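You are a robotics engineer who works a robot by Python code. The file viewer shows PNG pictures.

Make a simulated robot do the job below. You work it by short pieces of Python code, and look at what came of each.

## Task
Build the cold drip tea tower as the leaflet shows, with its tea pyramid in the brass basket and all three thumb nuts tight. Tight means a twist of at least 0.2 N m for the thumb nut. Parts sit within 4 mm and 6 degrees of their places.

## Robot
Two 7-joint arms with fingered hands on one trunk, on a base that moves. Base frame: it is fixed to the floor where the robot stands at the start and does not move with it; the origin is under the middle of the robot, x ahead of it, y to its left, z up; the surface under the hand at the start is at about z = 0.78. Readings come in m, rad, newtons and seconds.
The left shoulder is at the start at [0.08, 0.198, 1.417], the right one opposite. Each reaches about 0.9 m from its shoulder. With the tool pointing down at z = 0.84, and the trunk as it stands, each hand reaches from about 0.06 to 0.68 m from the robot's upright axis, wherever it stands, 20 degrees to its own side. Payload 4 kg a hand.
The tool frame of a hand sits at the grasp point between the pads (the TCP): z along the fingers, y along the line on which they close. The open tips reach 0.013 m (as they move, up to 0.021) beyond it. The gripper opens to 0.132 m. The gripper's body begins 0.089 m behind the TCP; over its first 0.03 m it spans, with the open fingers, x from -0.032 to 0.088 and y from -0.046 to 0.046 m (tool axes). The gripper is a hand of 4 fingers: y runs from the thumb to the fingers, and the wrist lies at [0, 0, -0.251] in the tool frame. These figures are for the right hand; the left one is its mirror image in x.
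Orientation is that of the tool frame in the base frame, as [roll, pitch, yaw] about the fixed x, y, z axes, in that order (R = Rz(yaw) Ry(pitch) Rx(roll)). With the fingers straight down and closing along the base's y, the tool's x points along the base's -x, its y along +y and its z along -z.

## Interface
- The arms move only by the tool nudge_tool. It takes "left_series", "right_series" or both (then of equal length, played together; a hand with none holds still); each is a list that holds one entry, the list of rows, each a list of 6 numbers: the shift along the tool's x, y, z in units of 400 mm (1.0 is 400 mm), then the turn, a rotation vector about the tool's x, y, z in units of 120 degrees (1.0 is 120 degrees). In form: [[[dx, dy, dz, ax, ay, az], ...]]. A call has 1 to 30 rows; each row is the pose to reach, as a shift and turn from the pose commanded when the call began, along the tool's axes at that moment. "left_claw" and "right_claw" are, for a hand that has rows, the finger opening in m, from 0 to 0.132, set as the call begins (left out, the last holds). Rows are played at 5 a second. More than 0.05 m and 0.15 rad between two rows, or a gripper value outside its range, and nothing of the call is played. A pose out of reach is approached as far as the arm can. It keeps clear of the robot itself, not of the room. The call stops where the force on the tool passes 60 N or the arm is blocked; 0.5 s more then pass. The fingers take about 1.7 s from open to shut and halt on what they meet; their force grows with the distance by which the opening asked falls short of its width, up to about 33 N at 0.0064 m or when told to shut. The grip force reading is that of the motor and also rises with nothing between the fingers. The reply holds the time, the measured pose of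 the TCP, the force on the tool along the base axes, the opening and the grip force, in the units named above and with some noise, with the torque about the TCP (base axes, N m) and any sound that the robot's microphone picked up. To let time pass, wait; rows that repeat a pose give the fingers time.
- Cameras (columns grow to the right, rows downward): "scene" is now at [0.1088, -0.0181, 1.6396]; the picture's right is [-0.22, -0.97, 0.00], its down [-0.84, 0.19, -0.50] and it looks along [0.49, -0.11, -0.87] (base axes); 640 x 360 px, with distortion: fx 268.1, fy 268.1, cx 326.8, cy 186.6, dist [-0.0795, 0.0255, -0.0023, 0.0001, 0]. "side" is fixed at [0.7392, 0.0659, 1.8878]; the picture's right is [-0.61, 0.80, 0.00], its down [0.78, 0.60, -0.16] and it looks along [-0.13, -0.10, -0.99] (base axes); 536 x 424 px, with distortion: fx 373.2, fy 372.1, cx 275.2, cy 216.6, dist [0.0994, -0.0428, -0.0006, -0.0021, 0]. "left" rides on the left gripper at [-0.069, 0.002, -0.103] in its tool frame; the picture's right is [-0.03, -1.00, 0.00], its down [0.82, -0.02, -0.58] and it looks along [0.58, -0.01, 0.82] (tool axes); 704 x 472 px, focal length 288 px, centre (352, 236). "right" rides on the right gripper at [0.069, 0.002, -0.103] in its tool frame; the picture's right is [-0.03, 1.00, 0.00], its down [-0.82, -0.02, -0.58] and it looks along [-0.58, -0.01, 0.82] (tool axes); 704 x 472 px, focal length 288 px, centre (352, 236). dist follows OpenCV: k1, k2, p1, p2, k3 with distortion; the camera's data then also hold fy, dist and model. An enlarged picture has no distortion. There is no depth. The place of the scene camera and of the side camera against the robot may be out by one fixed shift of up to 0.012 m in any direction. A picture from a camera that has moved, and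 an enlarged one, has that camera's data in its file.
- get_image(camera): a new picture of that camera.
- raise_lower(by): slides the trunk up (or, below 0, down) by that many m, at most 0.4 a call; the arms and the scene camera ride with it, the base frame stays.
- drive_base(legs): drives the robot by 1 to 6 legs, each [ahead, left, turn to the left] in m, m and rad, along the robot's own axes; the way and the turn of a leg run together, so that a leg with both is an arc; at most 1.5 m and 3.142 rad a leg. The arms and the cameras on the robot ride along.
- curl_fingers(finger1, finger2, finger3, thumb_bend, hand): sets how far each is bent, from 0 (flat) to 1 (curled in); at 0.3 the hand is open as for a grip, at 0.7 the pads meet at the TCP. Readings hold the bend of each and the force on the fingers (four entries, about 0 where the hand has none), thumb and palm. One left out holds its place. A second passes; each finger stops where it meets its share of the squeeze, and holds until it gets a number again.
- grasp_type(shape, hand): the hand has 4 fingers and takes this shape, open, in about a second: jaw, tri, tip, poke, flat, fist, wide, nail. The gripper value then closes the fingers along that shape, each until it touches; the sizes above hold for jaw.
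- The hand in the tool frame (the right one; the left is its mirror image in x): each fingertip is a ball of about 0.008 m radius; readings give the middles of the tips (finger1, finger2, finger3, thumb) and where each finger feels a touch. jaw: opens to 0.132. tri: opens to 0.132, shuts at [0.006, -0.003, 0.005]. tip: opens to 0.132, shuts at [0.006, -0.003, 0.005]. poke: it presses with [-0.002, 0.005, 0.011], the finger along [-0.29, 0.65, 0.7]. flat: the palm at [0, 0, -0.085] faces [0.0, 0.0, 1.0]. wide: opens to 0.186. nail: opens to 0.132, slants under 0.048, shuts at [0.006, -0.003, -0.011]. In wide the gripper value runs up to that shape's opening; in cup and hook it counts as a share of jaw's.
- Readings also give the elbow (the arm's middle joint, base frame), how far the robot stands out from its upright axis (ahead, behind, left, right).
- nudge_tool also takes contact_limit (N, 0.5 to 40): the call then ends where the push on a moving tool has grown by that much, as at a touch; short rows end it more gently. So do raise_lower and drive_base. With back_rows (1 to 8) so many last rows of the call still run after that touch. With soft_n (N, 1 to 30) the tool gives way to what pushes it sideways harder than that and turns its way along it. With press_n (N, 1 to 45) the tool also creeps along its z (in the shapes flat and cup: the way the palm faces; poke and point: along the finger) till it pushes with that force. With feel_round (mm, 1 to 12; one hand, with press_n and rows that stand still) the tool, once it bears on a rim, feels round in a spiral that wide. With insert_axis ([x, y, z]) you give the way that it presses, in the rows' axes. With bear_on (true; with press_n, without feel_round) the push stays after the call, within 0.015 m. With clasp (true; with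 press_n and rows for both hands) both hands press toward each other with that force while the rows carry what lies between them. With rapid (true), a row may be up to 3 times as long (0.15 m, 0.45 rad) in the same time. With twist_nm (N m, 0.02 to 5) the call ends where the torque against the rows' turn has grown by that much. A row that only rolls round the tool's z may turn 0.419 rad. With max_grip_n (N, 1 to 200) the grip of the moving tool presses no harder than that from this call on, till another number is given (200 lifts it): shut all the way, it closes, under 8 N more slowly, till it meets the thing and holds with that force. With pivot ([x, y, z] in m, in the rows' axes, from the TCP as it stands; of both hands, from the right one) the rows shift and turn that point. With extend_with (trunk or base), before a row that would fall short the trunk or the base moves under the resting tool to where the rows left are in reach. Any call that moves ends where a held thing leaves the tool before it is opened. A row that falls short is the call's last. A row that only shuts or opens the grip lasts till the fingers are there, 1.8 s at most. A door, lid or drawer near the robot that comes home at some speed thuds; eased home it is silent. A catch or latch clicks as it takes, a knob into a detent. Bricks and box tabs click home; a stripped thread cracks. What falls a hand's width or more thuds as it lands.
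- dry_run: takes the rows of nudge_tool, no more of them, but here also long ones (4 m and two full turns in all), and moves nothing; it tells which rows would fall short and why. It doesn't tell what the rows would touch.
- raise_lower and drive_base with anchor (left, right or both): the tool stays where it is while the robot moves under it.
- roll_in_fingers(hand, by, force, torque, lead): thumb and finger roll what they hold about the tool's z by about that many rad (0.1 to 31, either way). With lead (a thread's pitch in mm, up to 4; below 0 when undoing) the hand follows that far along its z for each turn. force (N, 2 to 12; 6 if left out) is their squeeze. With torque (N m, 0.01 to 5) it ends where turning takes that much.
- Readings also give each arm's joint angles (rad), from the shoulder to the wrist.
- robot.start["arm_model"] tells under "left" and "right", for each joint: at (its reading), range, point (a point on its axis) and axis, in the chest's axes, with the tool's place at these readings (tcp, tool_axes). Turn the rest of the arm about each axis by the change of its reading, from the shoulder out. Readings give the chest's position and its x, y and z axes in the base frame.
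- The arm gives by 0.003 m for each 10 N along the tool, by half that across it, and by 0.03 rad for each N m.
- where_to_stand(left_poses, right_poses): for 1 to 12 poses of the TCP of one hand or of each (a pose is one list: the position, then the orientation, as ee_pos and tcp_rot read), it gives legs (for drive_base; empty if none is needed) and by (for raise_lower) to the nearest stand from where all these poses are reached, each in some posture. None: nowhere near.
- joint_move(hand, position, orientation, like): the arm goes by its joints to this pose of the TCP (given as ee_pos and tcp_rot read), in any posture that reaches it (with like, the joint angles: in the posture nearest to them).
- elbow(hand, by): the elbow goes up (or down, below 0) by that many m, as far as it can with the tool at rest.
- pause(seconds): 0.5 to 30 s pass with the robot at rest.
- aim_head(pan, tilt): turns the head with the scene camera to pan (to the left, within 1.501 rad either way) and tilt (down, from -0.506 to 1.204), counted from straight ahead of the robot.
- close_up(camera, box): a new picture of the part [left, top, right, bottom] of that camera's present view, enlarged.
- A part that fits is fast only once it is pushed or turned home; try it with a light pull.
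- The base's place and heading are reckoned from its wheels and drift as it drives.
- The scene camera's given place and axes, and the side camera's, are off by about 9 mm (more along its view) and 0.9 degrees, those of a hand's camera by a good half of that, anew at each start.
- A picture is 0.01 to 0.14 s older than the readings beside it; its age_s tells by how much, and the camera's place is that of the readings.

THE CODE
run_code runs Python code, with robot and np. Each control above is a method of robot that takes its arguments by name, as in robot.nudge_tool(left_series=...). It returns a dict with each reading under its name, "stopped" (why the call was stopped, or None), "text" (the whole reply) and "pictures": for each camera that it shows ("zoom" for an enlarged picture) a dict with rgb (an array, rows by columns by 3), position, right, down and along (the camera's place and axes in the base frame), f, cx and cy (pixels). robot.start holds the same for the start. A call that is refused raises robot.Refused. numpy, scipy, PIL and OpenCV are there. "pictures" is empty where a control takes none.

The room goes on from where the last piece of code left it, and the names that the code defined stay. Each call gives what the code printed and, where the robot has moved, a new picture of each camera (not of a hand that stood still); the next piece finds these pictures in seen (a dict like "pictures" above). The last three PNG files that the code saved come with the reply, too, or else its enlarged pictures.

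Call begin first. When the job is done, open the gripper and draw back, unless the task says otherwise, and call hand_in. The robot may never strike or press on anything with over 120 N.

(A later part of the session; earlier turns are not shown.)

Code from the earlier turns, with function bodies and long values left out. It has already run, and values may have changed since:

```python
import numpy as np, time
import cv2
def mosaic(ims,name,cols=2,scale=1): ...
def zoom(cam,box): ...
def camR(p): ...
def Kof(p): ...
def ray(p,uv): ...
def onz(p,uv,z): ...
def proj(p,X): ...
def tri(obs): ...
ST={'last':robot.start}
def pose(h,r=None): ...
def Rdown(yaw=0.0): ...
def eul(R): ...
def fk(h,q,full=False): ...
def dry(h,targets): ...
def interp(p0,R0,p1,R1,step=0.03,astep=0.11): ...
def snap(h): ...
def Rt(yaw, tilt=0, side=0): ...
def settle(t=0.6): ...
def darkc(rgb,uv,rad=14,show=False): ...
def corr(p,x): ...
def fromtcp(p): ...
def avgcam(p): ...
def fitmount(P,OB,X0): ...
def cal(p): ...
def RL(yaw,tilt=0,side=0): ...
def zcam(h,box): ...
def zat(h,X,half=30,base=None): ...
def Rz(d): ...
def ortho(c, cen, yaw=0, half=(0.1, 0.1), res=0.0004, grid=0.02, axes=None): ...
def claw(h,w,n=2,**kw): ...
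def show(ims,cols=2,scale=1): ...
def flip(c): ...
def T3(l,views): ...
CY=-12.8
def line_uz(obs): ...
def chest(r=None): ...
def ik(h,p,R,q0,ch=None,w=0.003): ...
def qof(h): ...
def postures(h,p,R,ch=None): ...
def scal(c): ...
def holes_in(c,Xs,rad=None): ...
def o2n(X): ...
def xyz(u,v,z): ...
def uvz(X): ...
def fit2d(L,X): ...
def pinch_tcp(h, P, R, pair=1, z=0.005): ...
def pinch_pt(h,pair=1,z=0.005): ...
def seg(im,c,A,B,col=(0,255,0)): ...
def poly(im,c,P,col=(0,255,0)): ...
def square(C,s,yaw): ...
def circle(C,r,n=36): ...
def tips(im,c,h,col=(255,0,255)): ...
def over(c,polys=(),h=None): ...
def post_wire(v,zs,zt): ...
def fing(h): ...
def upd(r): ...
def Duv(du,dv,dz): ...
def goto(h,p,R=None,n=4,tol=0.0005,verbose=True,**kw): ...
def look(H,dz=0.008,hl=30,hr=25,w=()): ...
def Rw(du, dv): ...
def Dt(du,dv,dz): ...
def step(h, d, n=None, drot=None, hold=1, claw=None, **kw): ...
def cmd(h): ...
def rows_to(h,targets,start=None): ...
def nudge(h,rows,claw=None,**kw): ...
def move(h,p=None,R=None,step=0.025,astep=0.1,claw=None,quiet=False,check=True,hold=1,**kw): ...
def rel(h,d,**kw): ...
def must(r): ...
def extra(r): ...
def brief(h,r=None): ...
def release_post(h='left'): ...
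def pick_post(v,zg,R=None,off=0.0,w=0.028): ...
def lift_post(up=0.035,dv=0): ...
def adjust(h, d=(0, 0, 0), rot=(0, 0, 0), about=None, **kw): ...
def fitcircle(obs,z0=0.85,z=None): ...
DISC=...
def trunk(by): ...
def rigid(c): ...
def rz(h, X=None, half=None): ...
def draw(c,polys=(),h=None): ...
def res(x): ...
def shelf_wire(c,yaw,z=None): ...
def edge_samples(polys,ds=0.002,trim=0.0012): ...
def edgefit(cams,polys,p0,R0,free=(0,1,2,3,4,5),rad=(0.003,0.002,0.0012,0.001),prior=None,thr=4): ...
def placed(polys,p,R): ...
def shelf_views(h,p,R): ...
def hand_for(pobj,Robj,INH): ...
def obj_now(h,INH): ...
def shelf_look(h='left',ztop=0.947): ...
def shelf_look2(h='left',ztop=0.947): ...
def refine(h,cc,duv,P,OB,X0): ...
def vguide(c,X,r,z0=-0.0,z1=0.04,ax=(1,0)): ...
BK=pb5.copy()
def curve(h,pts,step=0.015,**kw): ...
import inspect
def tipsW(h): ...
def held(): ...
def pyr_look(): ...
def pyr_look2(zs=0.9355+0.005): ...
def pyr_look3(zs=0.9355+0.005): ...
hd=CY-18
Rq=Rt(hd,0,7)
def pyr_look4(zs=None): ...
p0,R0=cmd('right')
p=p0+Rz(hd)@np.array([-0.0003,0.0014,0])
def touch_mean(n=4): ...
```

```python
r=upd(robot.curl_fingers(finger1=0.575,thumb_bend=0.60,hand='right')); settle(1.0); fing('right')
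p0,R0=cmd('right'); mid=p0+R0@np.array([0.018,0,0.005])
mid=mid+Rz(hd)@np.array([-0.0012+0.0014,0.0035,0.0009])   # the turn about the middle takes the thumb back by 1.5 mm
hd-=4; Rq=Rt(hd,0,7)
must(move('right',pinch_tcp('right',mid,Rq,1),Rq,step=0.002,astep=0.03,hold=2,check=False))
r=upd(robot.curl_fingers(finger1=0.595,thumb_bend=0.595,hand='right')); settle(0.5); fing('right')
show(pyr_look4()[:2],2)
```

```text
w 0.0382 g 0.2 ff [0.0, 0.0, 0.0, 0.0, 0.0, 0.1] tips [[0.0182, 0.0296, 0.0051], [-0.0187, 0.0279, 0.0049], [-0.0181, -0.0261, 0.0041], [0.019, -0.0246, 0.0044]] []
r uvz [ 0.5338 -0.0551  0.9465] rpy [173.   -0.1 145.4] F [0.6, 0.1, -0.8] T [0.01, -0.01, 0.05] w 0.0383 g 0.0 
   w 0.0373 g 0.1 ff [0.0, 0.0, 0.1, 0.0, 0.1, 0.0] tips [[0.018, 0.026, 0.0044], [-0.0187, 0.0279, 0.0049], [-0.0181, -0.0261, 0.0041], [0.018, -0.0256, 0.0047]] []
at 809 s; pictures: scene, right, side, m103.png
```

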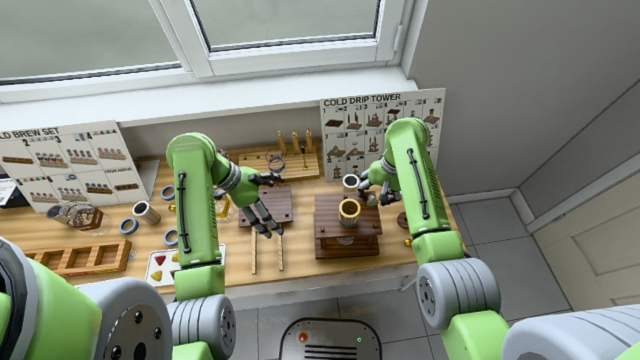

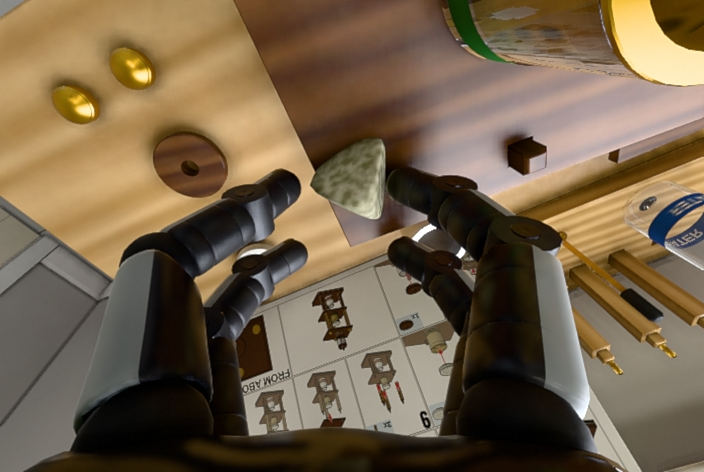

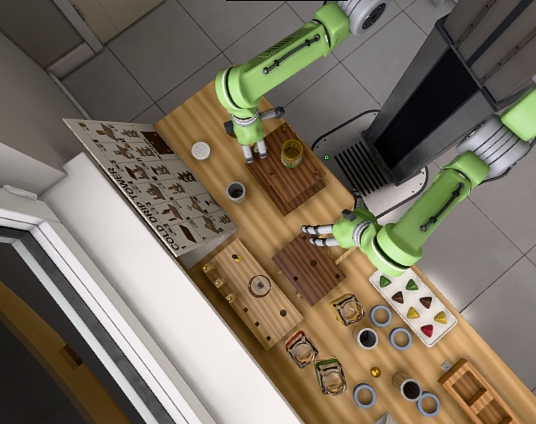

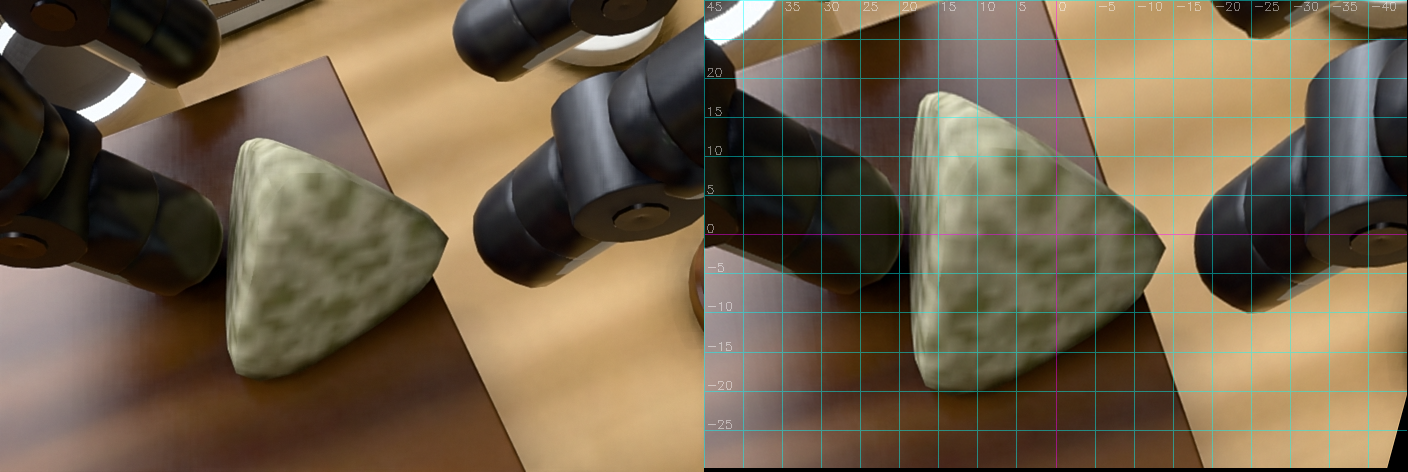

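```python
rel('right',Rz(hd)@np.array([-0.001,0.001,0]),check=False,hold=2)
r=upd(robot.curl_fingers(finger1=0.61,thumb_bend=0.615,hand='right')); settle(0.5); fing('right')
ims=pyr_look4()[:2]
r=upd(robot.curl_fingers(finger1=0.64,thumb_bend=0.645,hand='right')); fing('right')
touch_mean(4); fing('right')
show(ims+pyr_look4()[:2],2)
```

```text
r uvz [ 0.5347 -0.0547  0.9476] rpy [173.   -0.1 145.4] F [0.2, -0.5, 0.8] T [-0.01, -0.03, 0.0] w 0.0373 g 0.0 
   w 0.0311 g 0.0 ff [0.0, 0.0, 0.0, 0.1, 0.0, 0.0] tips [[0.0179, 0.0227, 0.0054], [-0.0187, 0.0279, 0.0049], [-0.0181, -0.0261, 0.0041], [0.0171, -0.0229, 0.0052]] []
   w 0.027 g 1.4 ff [1.6, 0.0, 0.1, 0.1, 1.6, 0.0] tips [[0.0177, 0.0248, 0.0059], [-0.0187, 0.0279, 0.0049], [-0.0181, -0.0261, 0.0041], [0.0179, -0.0183, 0.0054]] [('right_touch', [[0.018, 0.0176, 0.0076], None, None, [0.019, -0.0109, 0.0056]])]
touch offsets 4 [ 0.38 -6.85  1.3   1.3   7.08  0.57  1.4   1.6 ] [[0.0177, 0.0248, 0.0059], [0.0179, -0.0183, 0.0054]]
   w 0.0269 g 1.7 ff [1.3, 0.0, 0.1, 0.0, 1.6, 0.0] tips [[0.0177, 0.0248, 0.0059], [-0.0187, 0.0279, 0.0049], [-0.0181, -0.0261, 0.0041], [0.0179, -0.0183, 0.0054]] [('right_touch', [[0.0187, 0.0177, 0.0075], None, None, [0.0196, -0.0118, 0.0059]])]
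at 814 s; pictures: scene, right, side, m104.png
```

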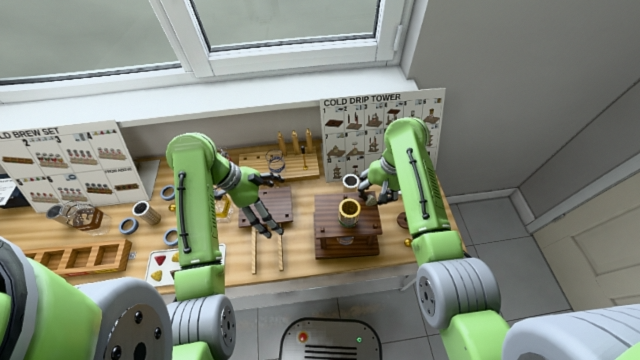

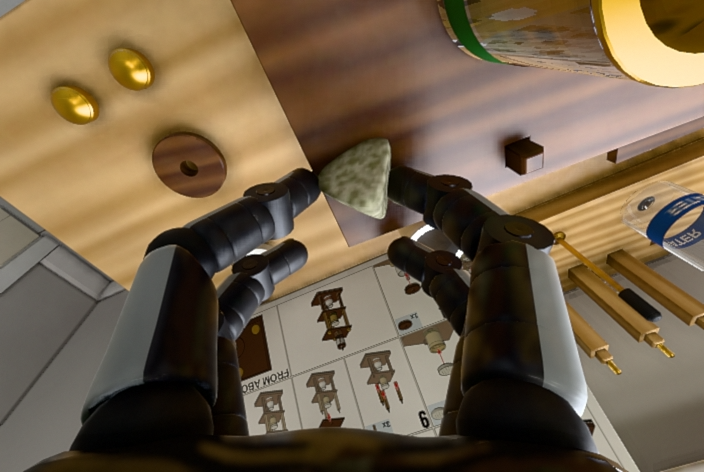

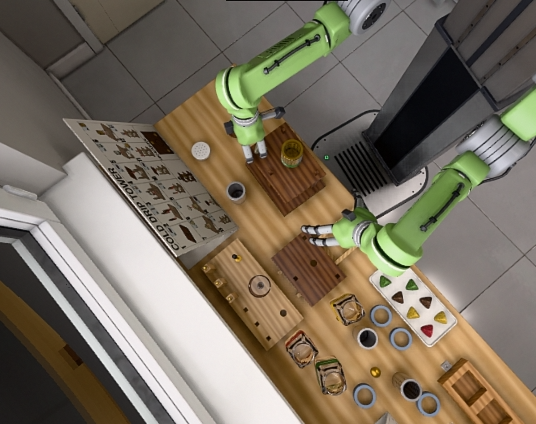

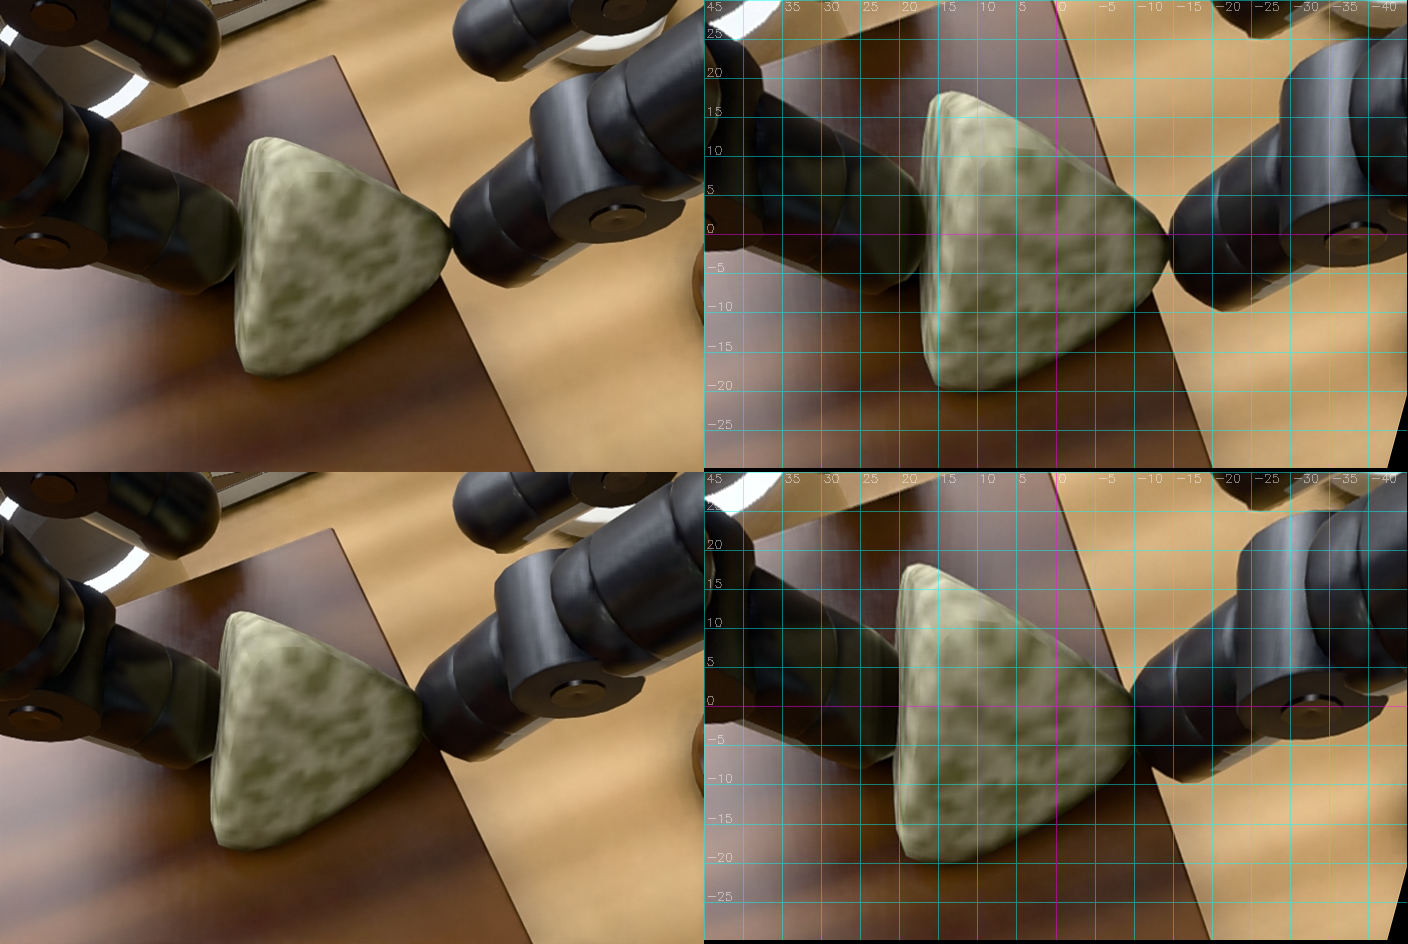

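```python
pS,RS=cmd('right')
r=rel('right',[0,0,0.008],step=0.002,hold=1,check=False); fing('right')
ims=pyr_look4()[::2]
touch_mean(6)
ims+=pyr_look4()[::2]
show(ims,2)
```

```text
r uvz [ 0.5323 -0.0542  0.9557] rpy [173.   -0.1 145.4] F [-0.5, -0.4, -0.8] T [0.01, 0.02, 0.05] w 0.027 g 1.6 
   w 0.027 g 1.6 ff [1.2, 0.1, 0.0, 0.0, 1.2, 0.0] tips [[0.0182, 0.0253, 0.0057], [-0.0187, 0.0279, 0.0049], [-0.0181, -0.0261, 0.0041], [0.0181, -0.0171, 0.0047]] [('right_touch', [[0.0184, 0.0179, 0.0067], None, None, [0.019, -0.0111, 0.0056]])]
touch offsets 6 [-0.33 -7.25  1.25  0.92  6.23  1.32  1.18  1.22] [[0.0182, 0.0253, 0.0057], [0.0181, -0.0171, 0.0047]]
at 819 s; pictures: scene, right, side, m105.png
```

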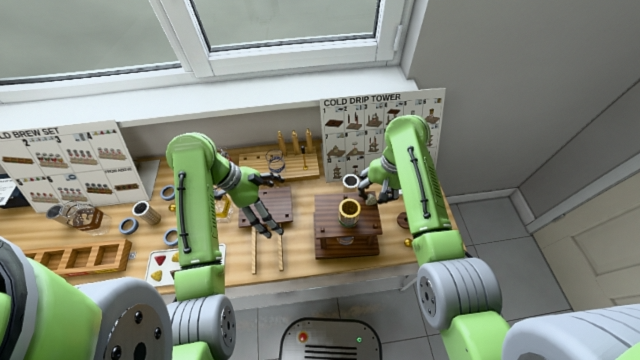

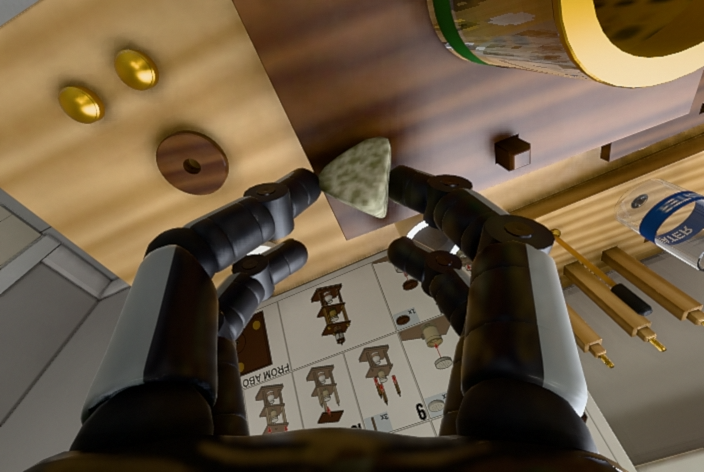

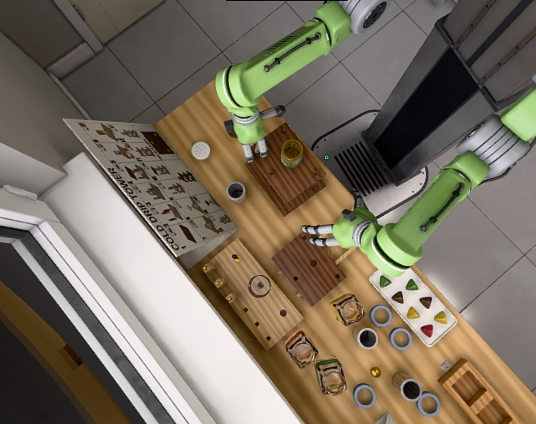

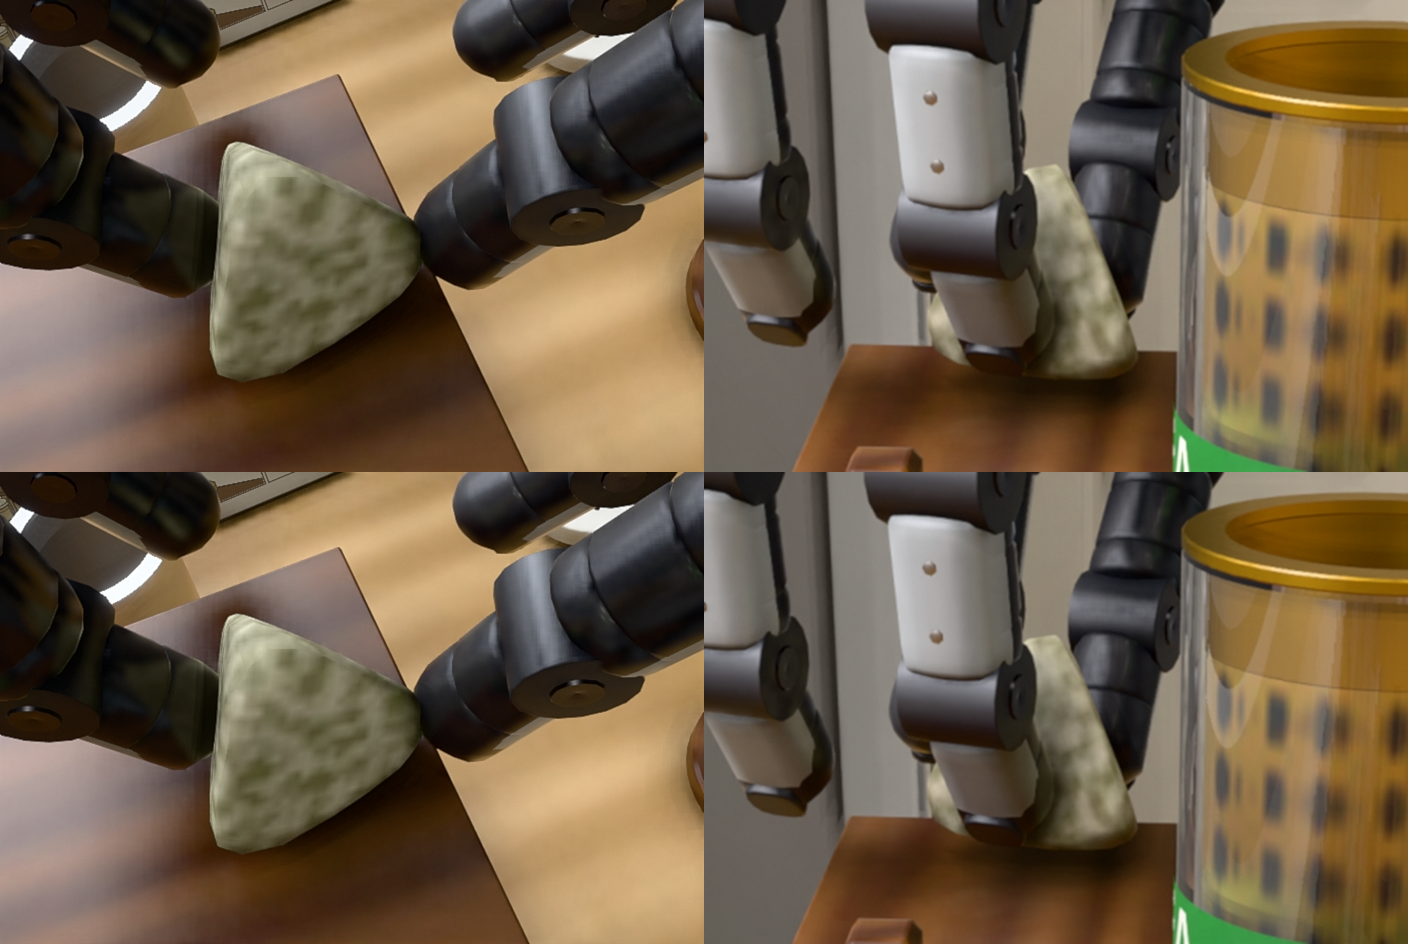

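```python
def held():
    t=ST['last'].get('right_touch'); return bool(t and t[0] is not None and t[3] is not None)
p0,R0=cmd('right'); mid=p0+R0@np.array([0.018,0,0.005])
cen=mid+Rz(hd)@np.array([-0.001,0.0078,0]); dxy=(BK-cen)[:2]
z1=pS[2]+(1.0053-0.9355)
goal=[p0+Duv(0.002,0.006,0.012),np.r_[(p0+Duv(0.002,0.008,0))[:2],z1+0.013],np.r_[p0[:2]+dxy,z1+0.013],np.r_[p0[:2]+dxy,z1+0.009]]
print(dry('right',[(g,R0) for g in goal]))
ok=held()
for g,st in zip(goal,[0.004,0.008,0.008,0.002]):
    for k in range(3):
        if not ok: break
        r=move('right',g,R0,step=st,check=False,hold=0); ok=held()
        if not r['stopped']: break
fing('right'); print(ok,ST['last']['time_s'])
c=rz('right',BK,100); c2=rz('left',BK+[0,0,0.012],45)
o=ortho(c,BK,hd,half=(0.035,0.045),res=0.00015,grid=0.005)
show([c['rgb'],c2['rgb'],o],2)
```

```text
every row is in reach
r uvz [ 0.5348 -0.047   0.9649] rpy [173.   -0.1 145.4] F [-0.6, -0.2, 0.0] T [-0.03, -0.01, -0.01] w 0.027 g 1.3 
r uvz [ 0.5357 -0.046   1.0317] rpy [173.1   0.  145.2] F [0.5, -1.2, 1.2] T [-0.01, 0.01, -0.02] w 0.027 g 1.2 
r uvz [0.4905 0.018  1.0286] rpy [173.1   0.  145.5] F [0.4, 0.1, 0.3] T [0.01, 0.02, 0.03] w 0.027 g 1.0 
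r uvz [0.4896 0.0192 1.0241] rpy [173.1  -0.1 145.5] F [-1.0, 0.2, 0.0] T [0.0, 0.0, -0.05] w 0.027 g 0.9 
   w 0.027 g 0.9 ff [1.2, 0.0, 0.1, 0.0, 1.2, 0.0] tips [[0.0182, 0.0253, 0.0057], [-0.0187, 0.0279, 0.0049], [-0.0181, -0.0261, 0.0041], [0.0181, -0.0171, 0.0047]] [('right_touch', [[0.0183, 0.0183, 0.0069], None, None, [0.0206, -0.0109, 0.0061]])]
True 825.2
at 825 s; pictures: scene, right, side, m106.png
```

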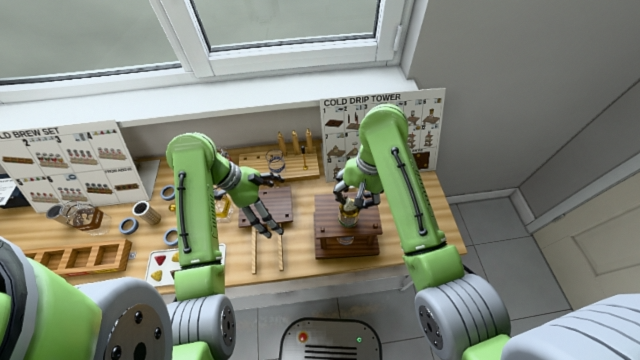

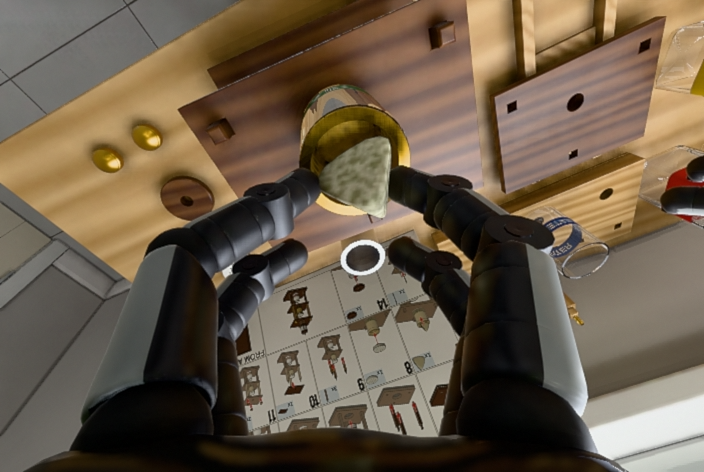

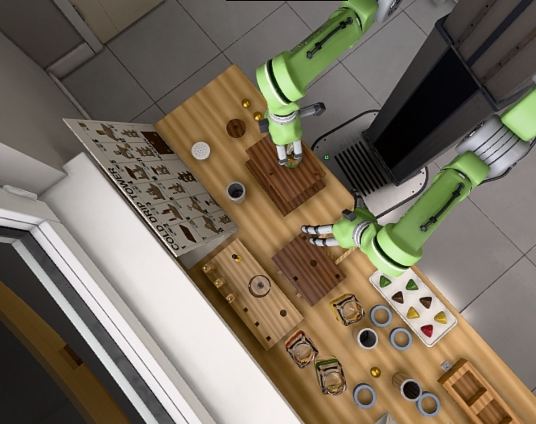

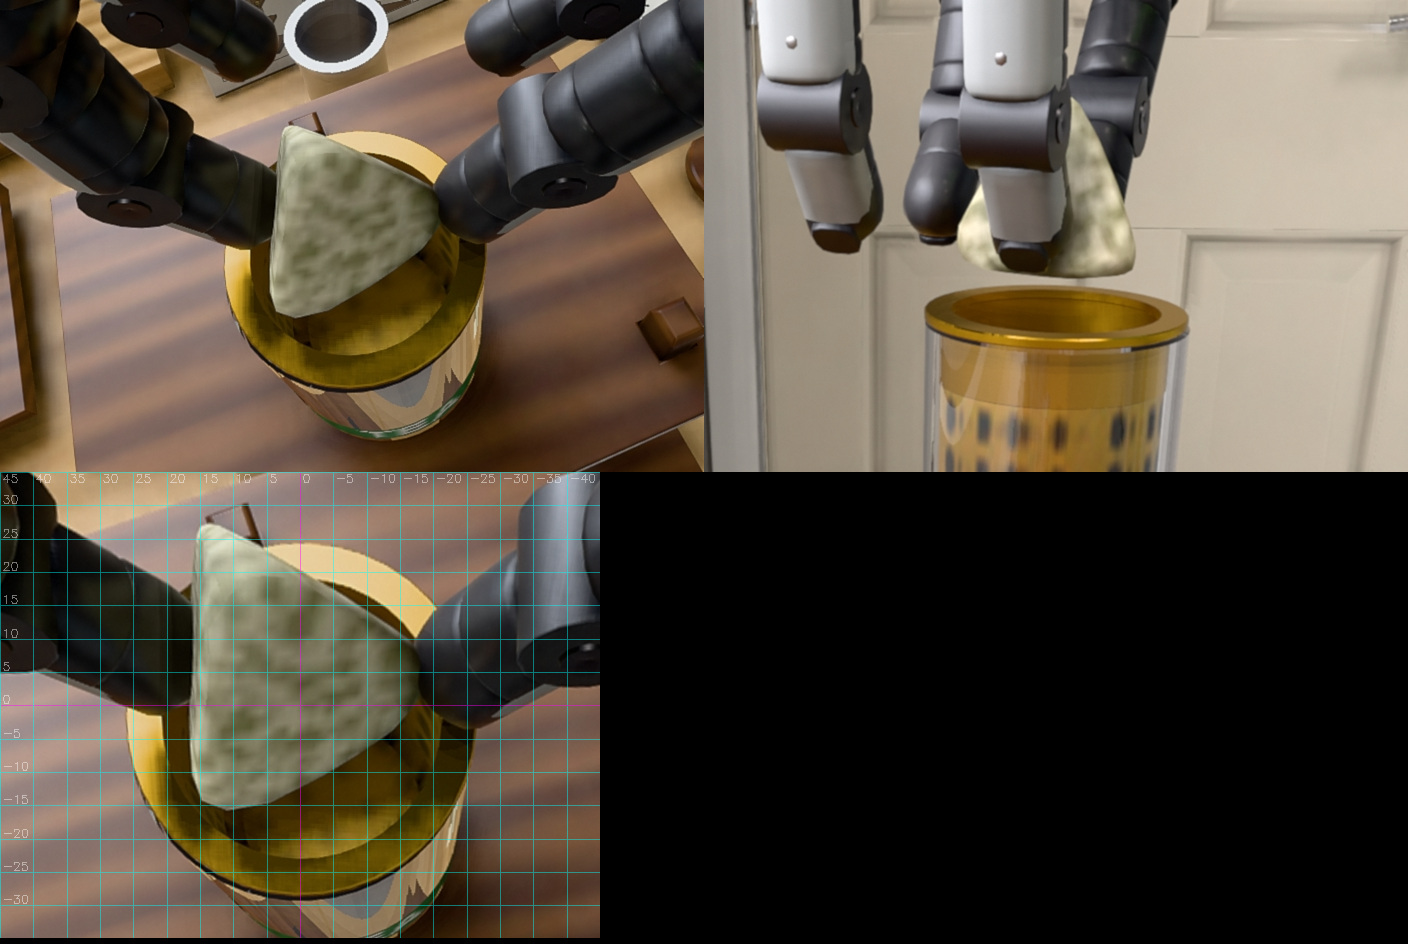

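```python
r=rel('right',Duv(-0.001,-0.0012,-0.007),step=0.002,hold=1,check=False); fing('right')
c=rz('right',BK,100); c2=rz('left',BK+[0,0,0.012],45)
r=upd(robot.curl_fingers(finger1=0.56,thumb_bend=0.57,hand='right')); print(r['text'][-200:] if 'sound' in r['text'] else '', r['stopped']); settle(1.0); fing('right')
c3=rz('right',BK,100); c4=rz('left',BK+[0,0,-0.015],60)
show([c['rgb'],c2['rgb'],c3['rgb'],c4['rgb']],2)
```

```text
r uvz [0.4883 0.0175 1.0177] rpy [173.1  -0.1 145.5] F [0.1, -0.1, 0.3] T [0.01, 0.04, 0.01] w 0.027 g 1.1 
   w 0.027 g 1.1 ff [1.3, 0.1, 0.1, 0.1, 1.2, 0.0] tips [[0.0182, 0.0253, 0.0057], [-0.0187, 0.0279, 0.0049], [-0.0181, -0.0261, 0.0041], [0.0181, -0.0171, 0.0047]] [('right_touch', [[0.0179, 0.0173, 0.0072], None, None, [0.0191, -0.0112, 0.006]])]
 None
   w 0.0468 g 0.0 ff [0.1, 0.0, 0.1, 0.0, 0.0, 0.0] tips [[0.0174, 0.0308, 0.0048], [-0.0187, 0.0279, 0.0049], [-0.0181, -0.0261, 0.0041], [0.0183, -0.0309, 0.0046]] []
at 829 s; pictures: scene, right, side, m107.png
```

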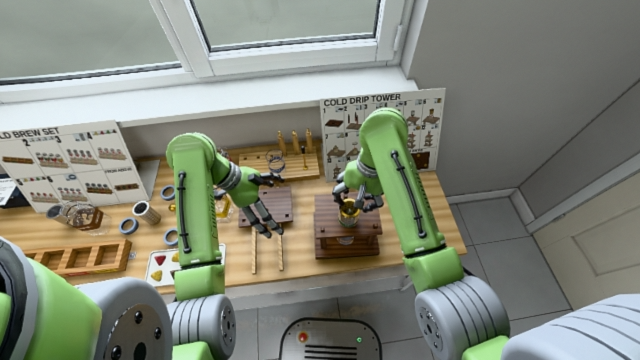

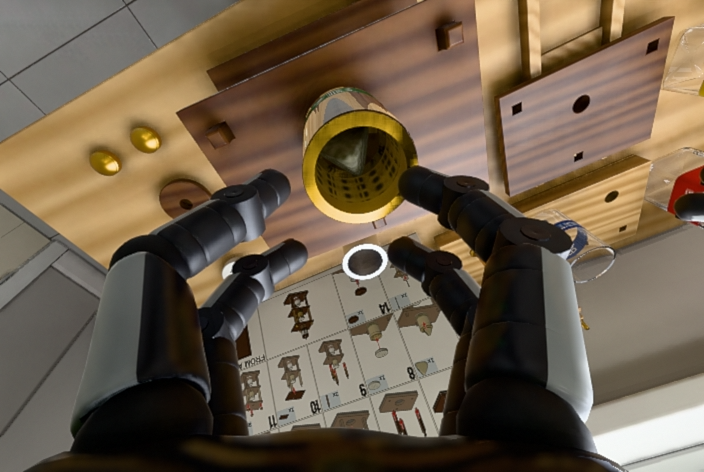

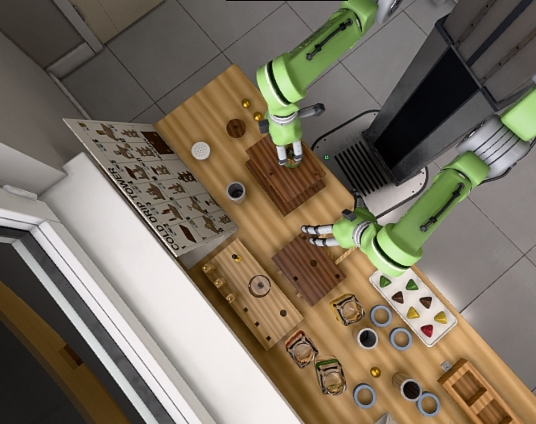

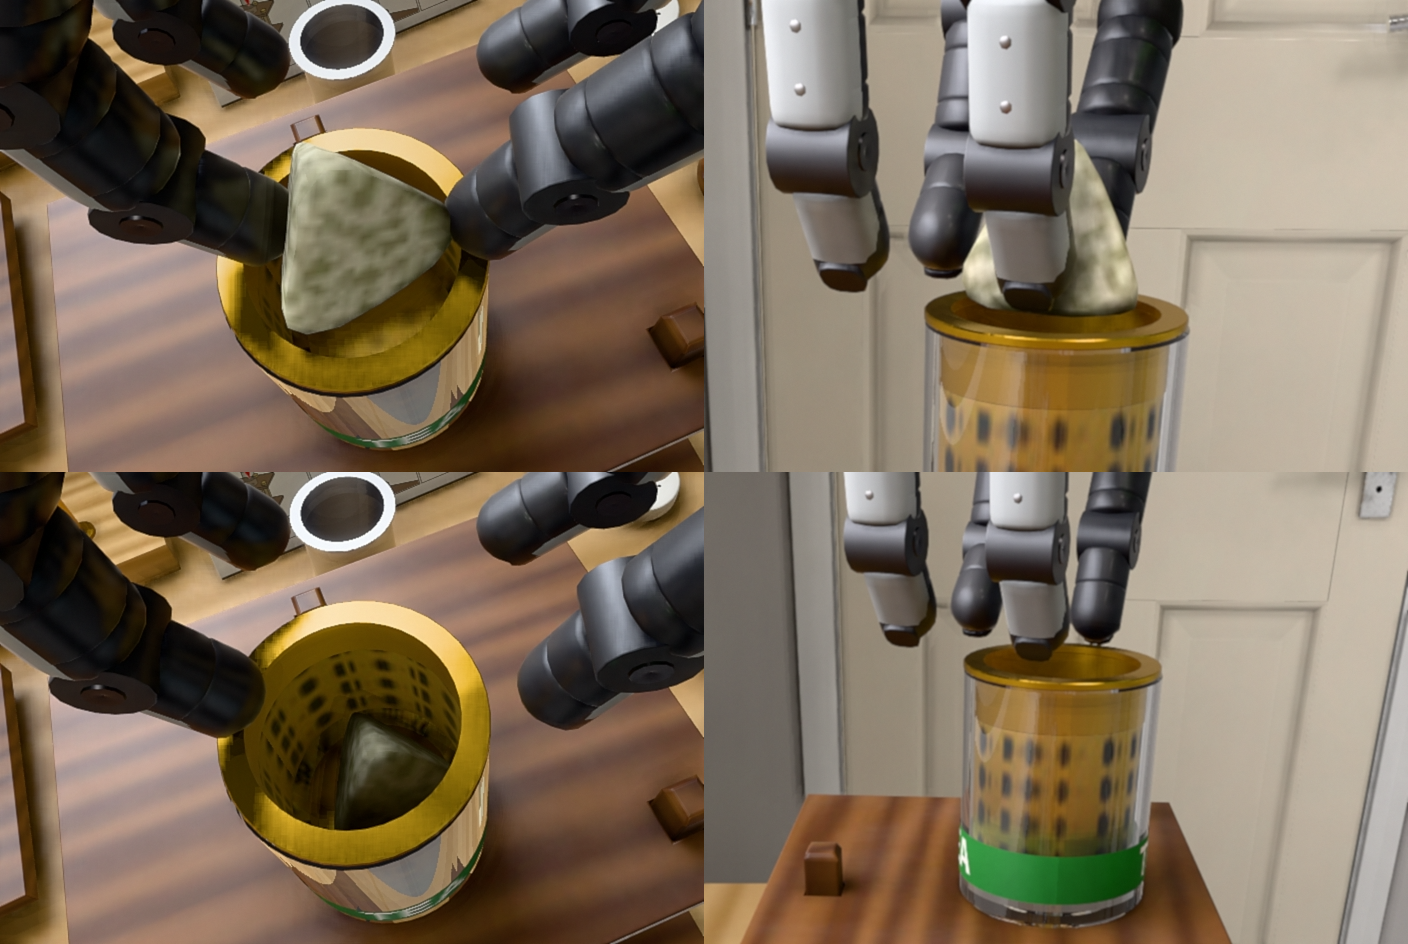

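```python
must(rel('right',[0,0,0.025],step=0.008))
nudge('right',[[0]*6],max_grip_n=12)
r=upd(robot.grasp_type(shape='jaw',hand='right'))
print(uvz(DISC))
p0,R0=cmd('right')
Rd=Rt(CY-5,0)
must(curve('right',[(xyz(0.52,-0.10,1.045),Rd),(xyz(0.58,-0.185,1.0),Rd),(xyz(0.59,-0.188,0.87),Rd)],step=0.02))
claw('right',0.09,2)
D0=xyz(0.6336,-0.188,0.7946)
c=rz('right'); c2=rz('right',D0,60)
o=ortho(c2,D0,CY,half=(0.04,0.05),res=0.00017,grid=0.005)
show([c['rgb'],c2['rgb'],o],2)
```

```text
r uvz [0.4885 0.0189 1.0436] rpy [173.    0.1 145.3] F [0.1, -0.5, -0.3] T [0.01, -0.01, 0.01] w 0.0468 g 0.0 
[ 0.6336 -0.1884  0.7946]
r uvz [ 0.5872 -0.1882  0.8707] rpy [179.7   0.  162.1] F [0.6, 0.3, -0.1] T [0.01, 0.01, 0.02] w 0.1319 g 0.1
at 837 s; pictures: scene, right, side, m108.png
```

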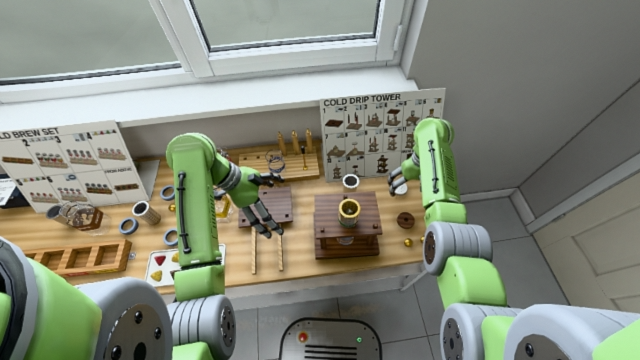

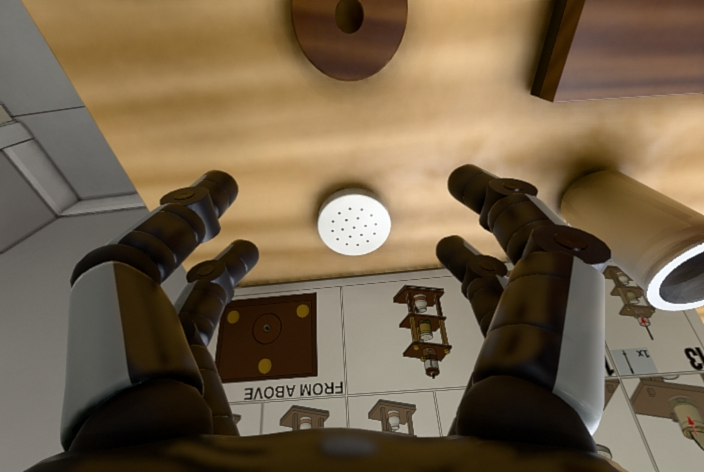

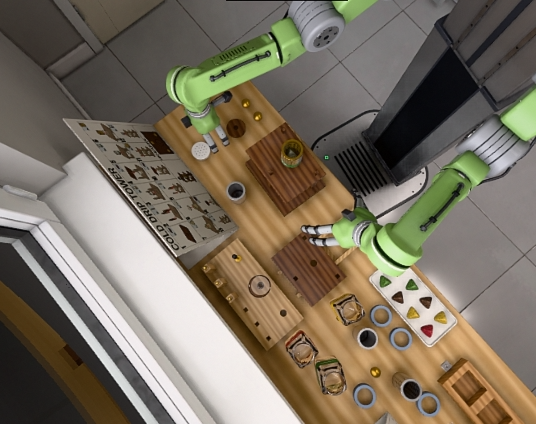

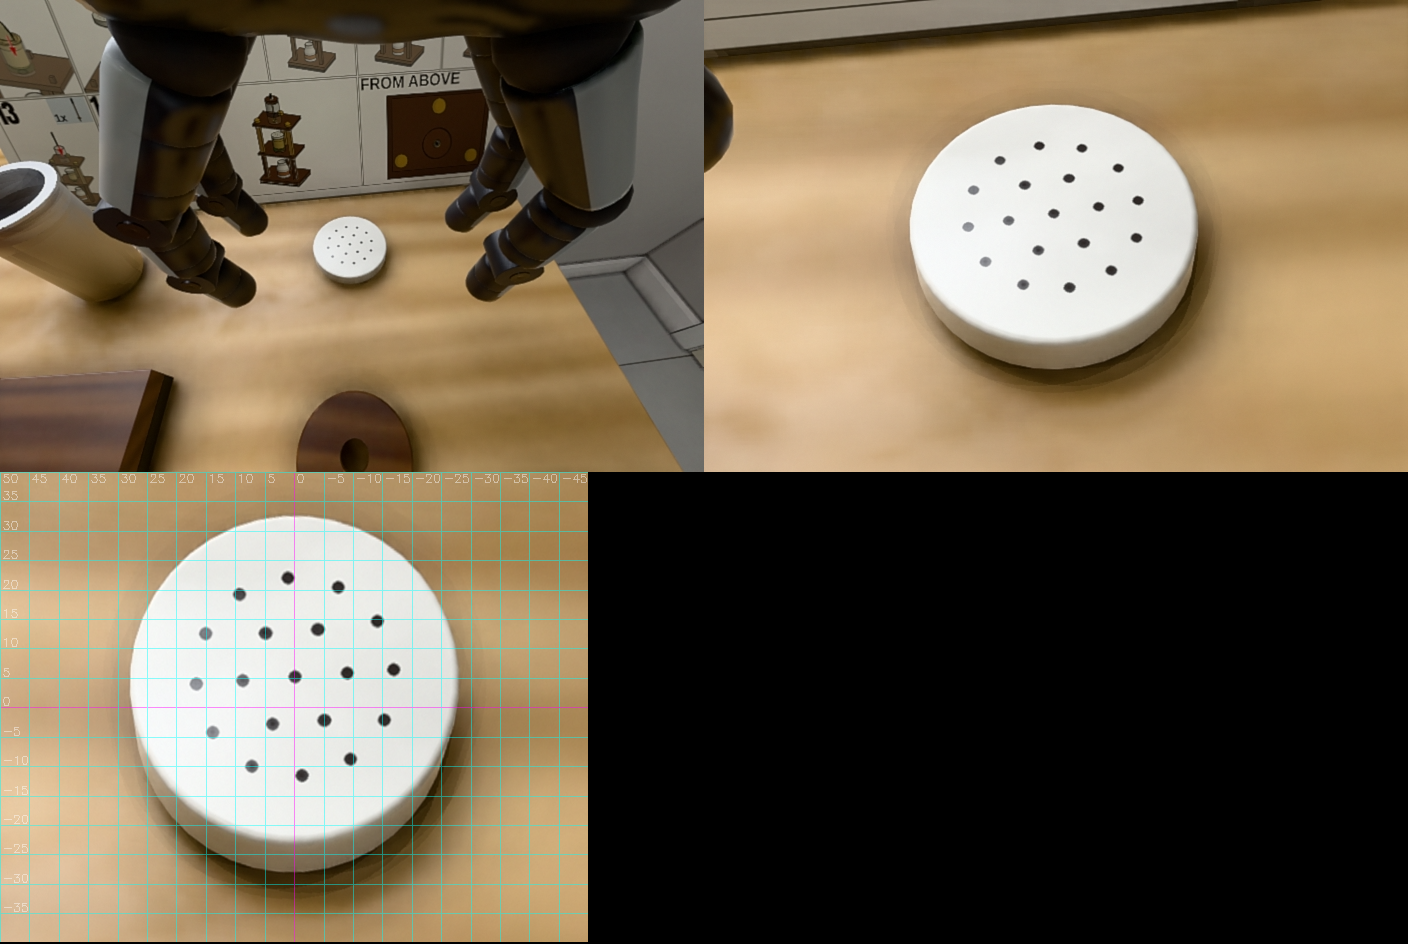

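```python
cA=c2
must(move('right',xyz(0.637,-0.188,0.83),Rd,step=0.012,hold=2))
cB=rz('right',D0+Duv(0.004,0,0),80)
def dots(c):
    g=cv2.cvtColor(c['rgb'],cv2.COLOR_RGB2GRAY); hsv=cv2.cvtColor(c['rgb'],cv2.COLOR_RGB2HSV)
    W=((hsv[...,1]<40)&(g>170)).astype(np.uint8); n,lab,st,ce=cv2.connectedComponentsWithStats(W); k=1+np.argmax(st[1:,4]); W=(lab==k).astype(np.uint8)
    n,lab,st,ce=cv2.connectedComponentsWithStats(1-W); P=[ce[i] for i in range(1,n) if 15<st[i,4]<800]
    P=np.array(P); m=P.mean(0); return P[np.argmin(np.linalg.norm(P-m,axis=1))],len(P)
a,na=dots(cA); b,nb=dots(cB); print(a,na,b,nb)
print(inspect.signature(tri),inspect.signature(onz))
for z in (0.7926,0.7946,0.7966,0.7986): print(z,uvz(onz(cA,a,z)),uvz(onz(cB,b,z)))
show([cB['rgb']],1)
```

```text
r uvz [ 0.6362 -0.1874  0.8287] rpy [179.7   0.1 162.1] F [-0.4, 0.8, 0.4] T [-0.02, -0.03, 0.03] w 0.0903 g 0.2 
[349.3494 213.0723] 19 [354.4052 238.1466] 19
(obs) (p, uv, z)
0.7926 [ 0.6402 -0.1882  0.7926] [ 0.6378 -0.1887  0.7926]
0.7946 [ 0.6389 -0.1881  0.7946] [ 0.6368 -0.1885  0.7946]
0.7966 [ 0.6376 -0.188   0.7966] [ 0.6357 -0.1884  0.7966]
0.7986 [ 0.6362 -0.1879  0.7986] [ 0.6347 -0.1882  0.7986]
at 839 s; pictures: scene, right, side, m109.png
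```

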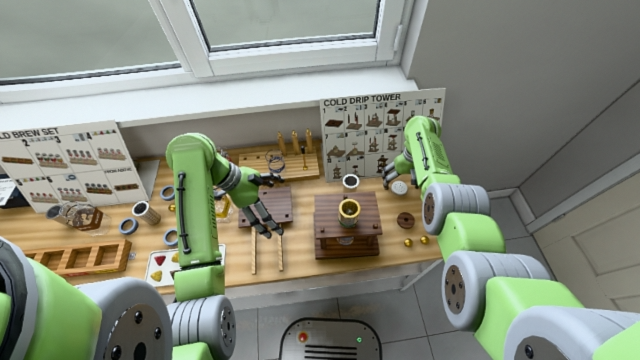

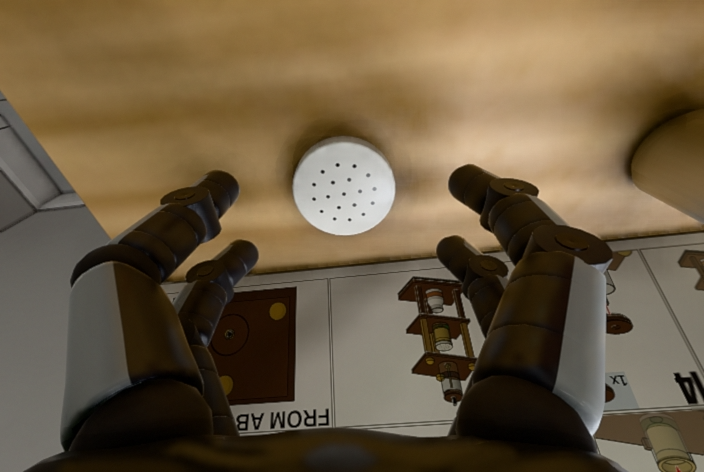

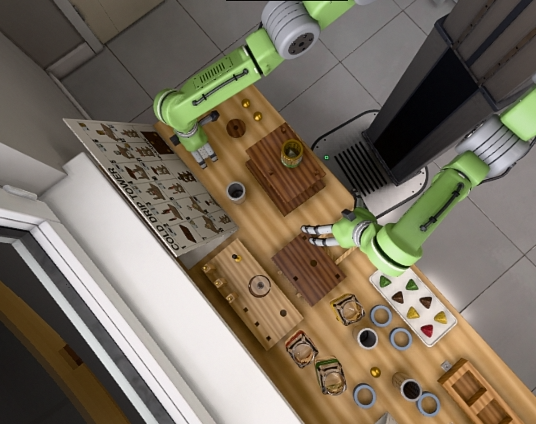

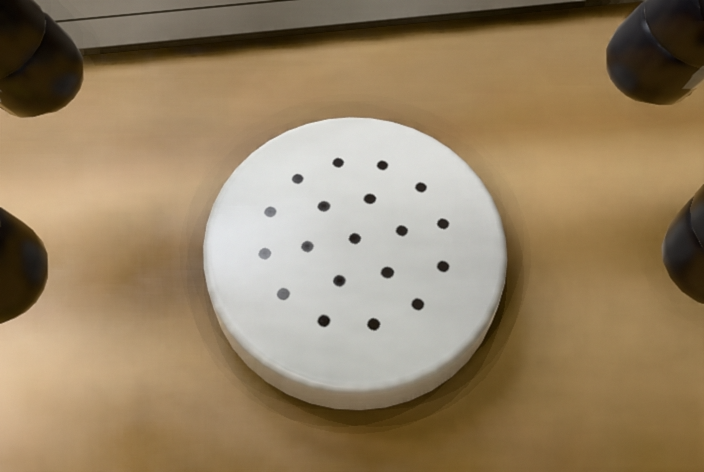

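```python
claw('right',0.062,3)
must(move('right',xyz(0.636,-0.1884,0.802),Rd,step=0.006,hold=1,contact_limit=4))
def down_to_touch(h,n=10,dz=0.0012,thr=0.4):
    for k in range(n):
        r=rel(h,[0,0,-dz],step=0.002,hold=1,check=False,quiet=True)
        ff=ST['last'][h+'_finger forces']
        if max(ff)>thr: break
    print('touch at',uvz(pose(h)[0]),'cmd',uvz(cmd(h)[0]),ff,ST['last'].get(h+'_touch'))
down_to_touch('right')
rel('right',[0,0,0.0012],check=False)
c1=rz('right',D0,90)
claw('right',0.030,4,max_grip_n=8); settle(0.6); fing('right'); brief('right')
c2=rz('right',D0,90)
show([c1['rgb'],c2['rgb']],2)
```

```text
r uvz [ 0.6383 -0.1883  0.802 ] rpy [-179.7   -0.1  162. ] F [-0.3, -0.4, -0.1] T [0.0, -0.01, 0.0] w 0.0616 g 0.0 
touch at [ 0.6375 -0.1888  0.7949] cmd [ 0.6367 -0.1884  0.7936] [1.3, 0.0, 0.0, 0.0, 0.0, 0.1] [[0.0182, 0.0391, 0.0136], None, None, None]
r uvz [ 0.637  -0.1885  0.7951] rpy [-179.6   -0.1  162.1] F [0.4, 0.5, -0.5] T [-0.03, -0.02, -0.01] w 0.0616 g 0.1 
   w 0.0415 g 7.8 ff [6.1, 5.6, 5.9, 0.0, 5.5, 0.0] tips [[0.0181, 0.0284, 0.005], [-0.0186, 0.0269, 0.0048], [-0.0183, -0.0272, 0.0051], [0.0184, -0.0266, 0.0041]] [('right_touch', [[0.0148, 0.0229, 0.005], [-0.0141, 0.0231, 0.0051], [-0.0148, -0.0213, 0.0047], [0.0154, -0.0233, 0.0052]])]
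r uvz [ 0.6371 -0.1884  0.7949] rpy [-179.6   -0.1  162.1] F [0.4, 0.1, 0.1] T [-0.02, 0.01, 0.0] w 0.0415 g 7.8
at 850 s; pictures: scene, right, side, m110.png
```

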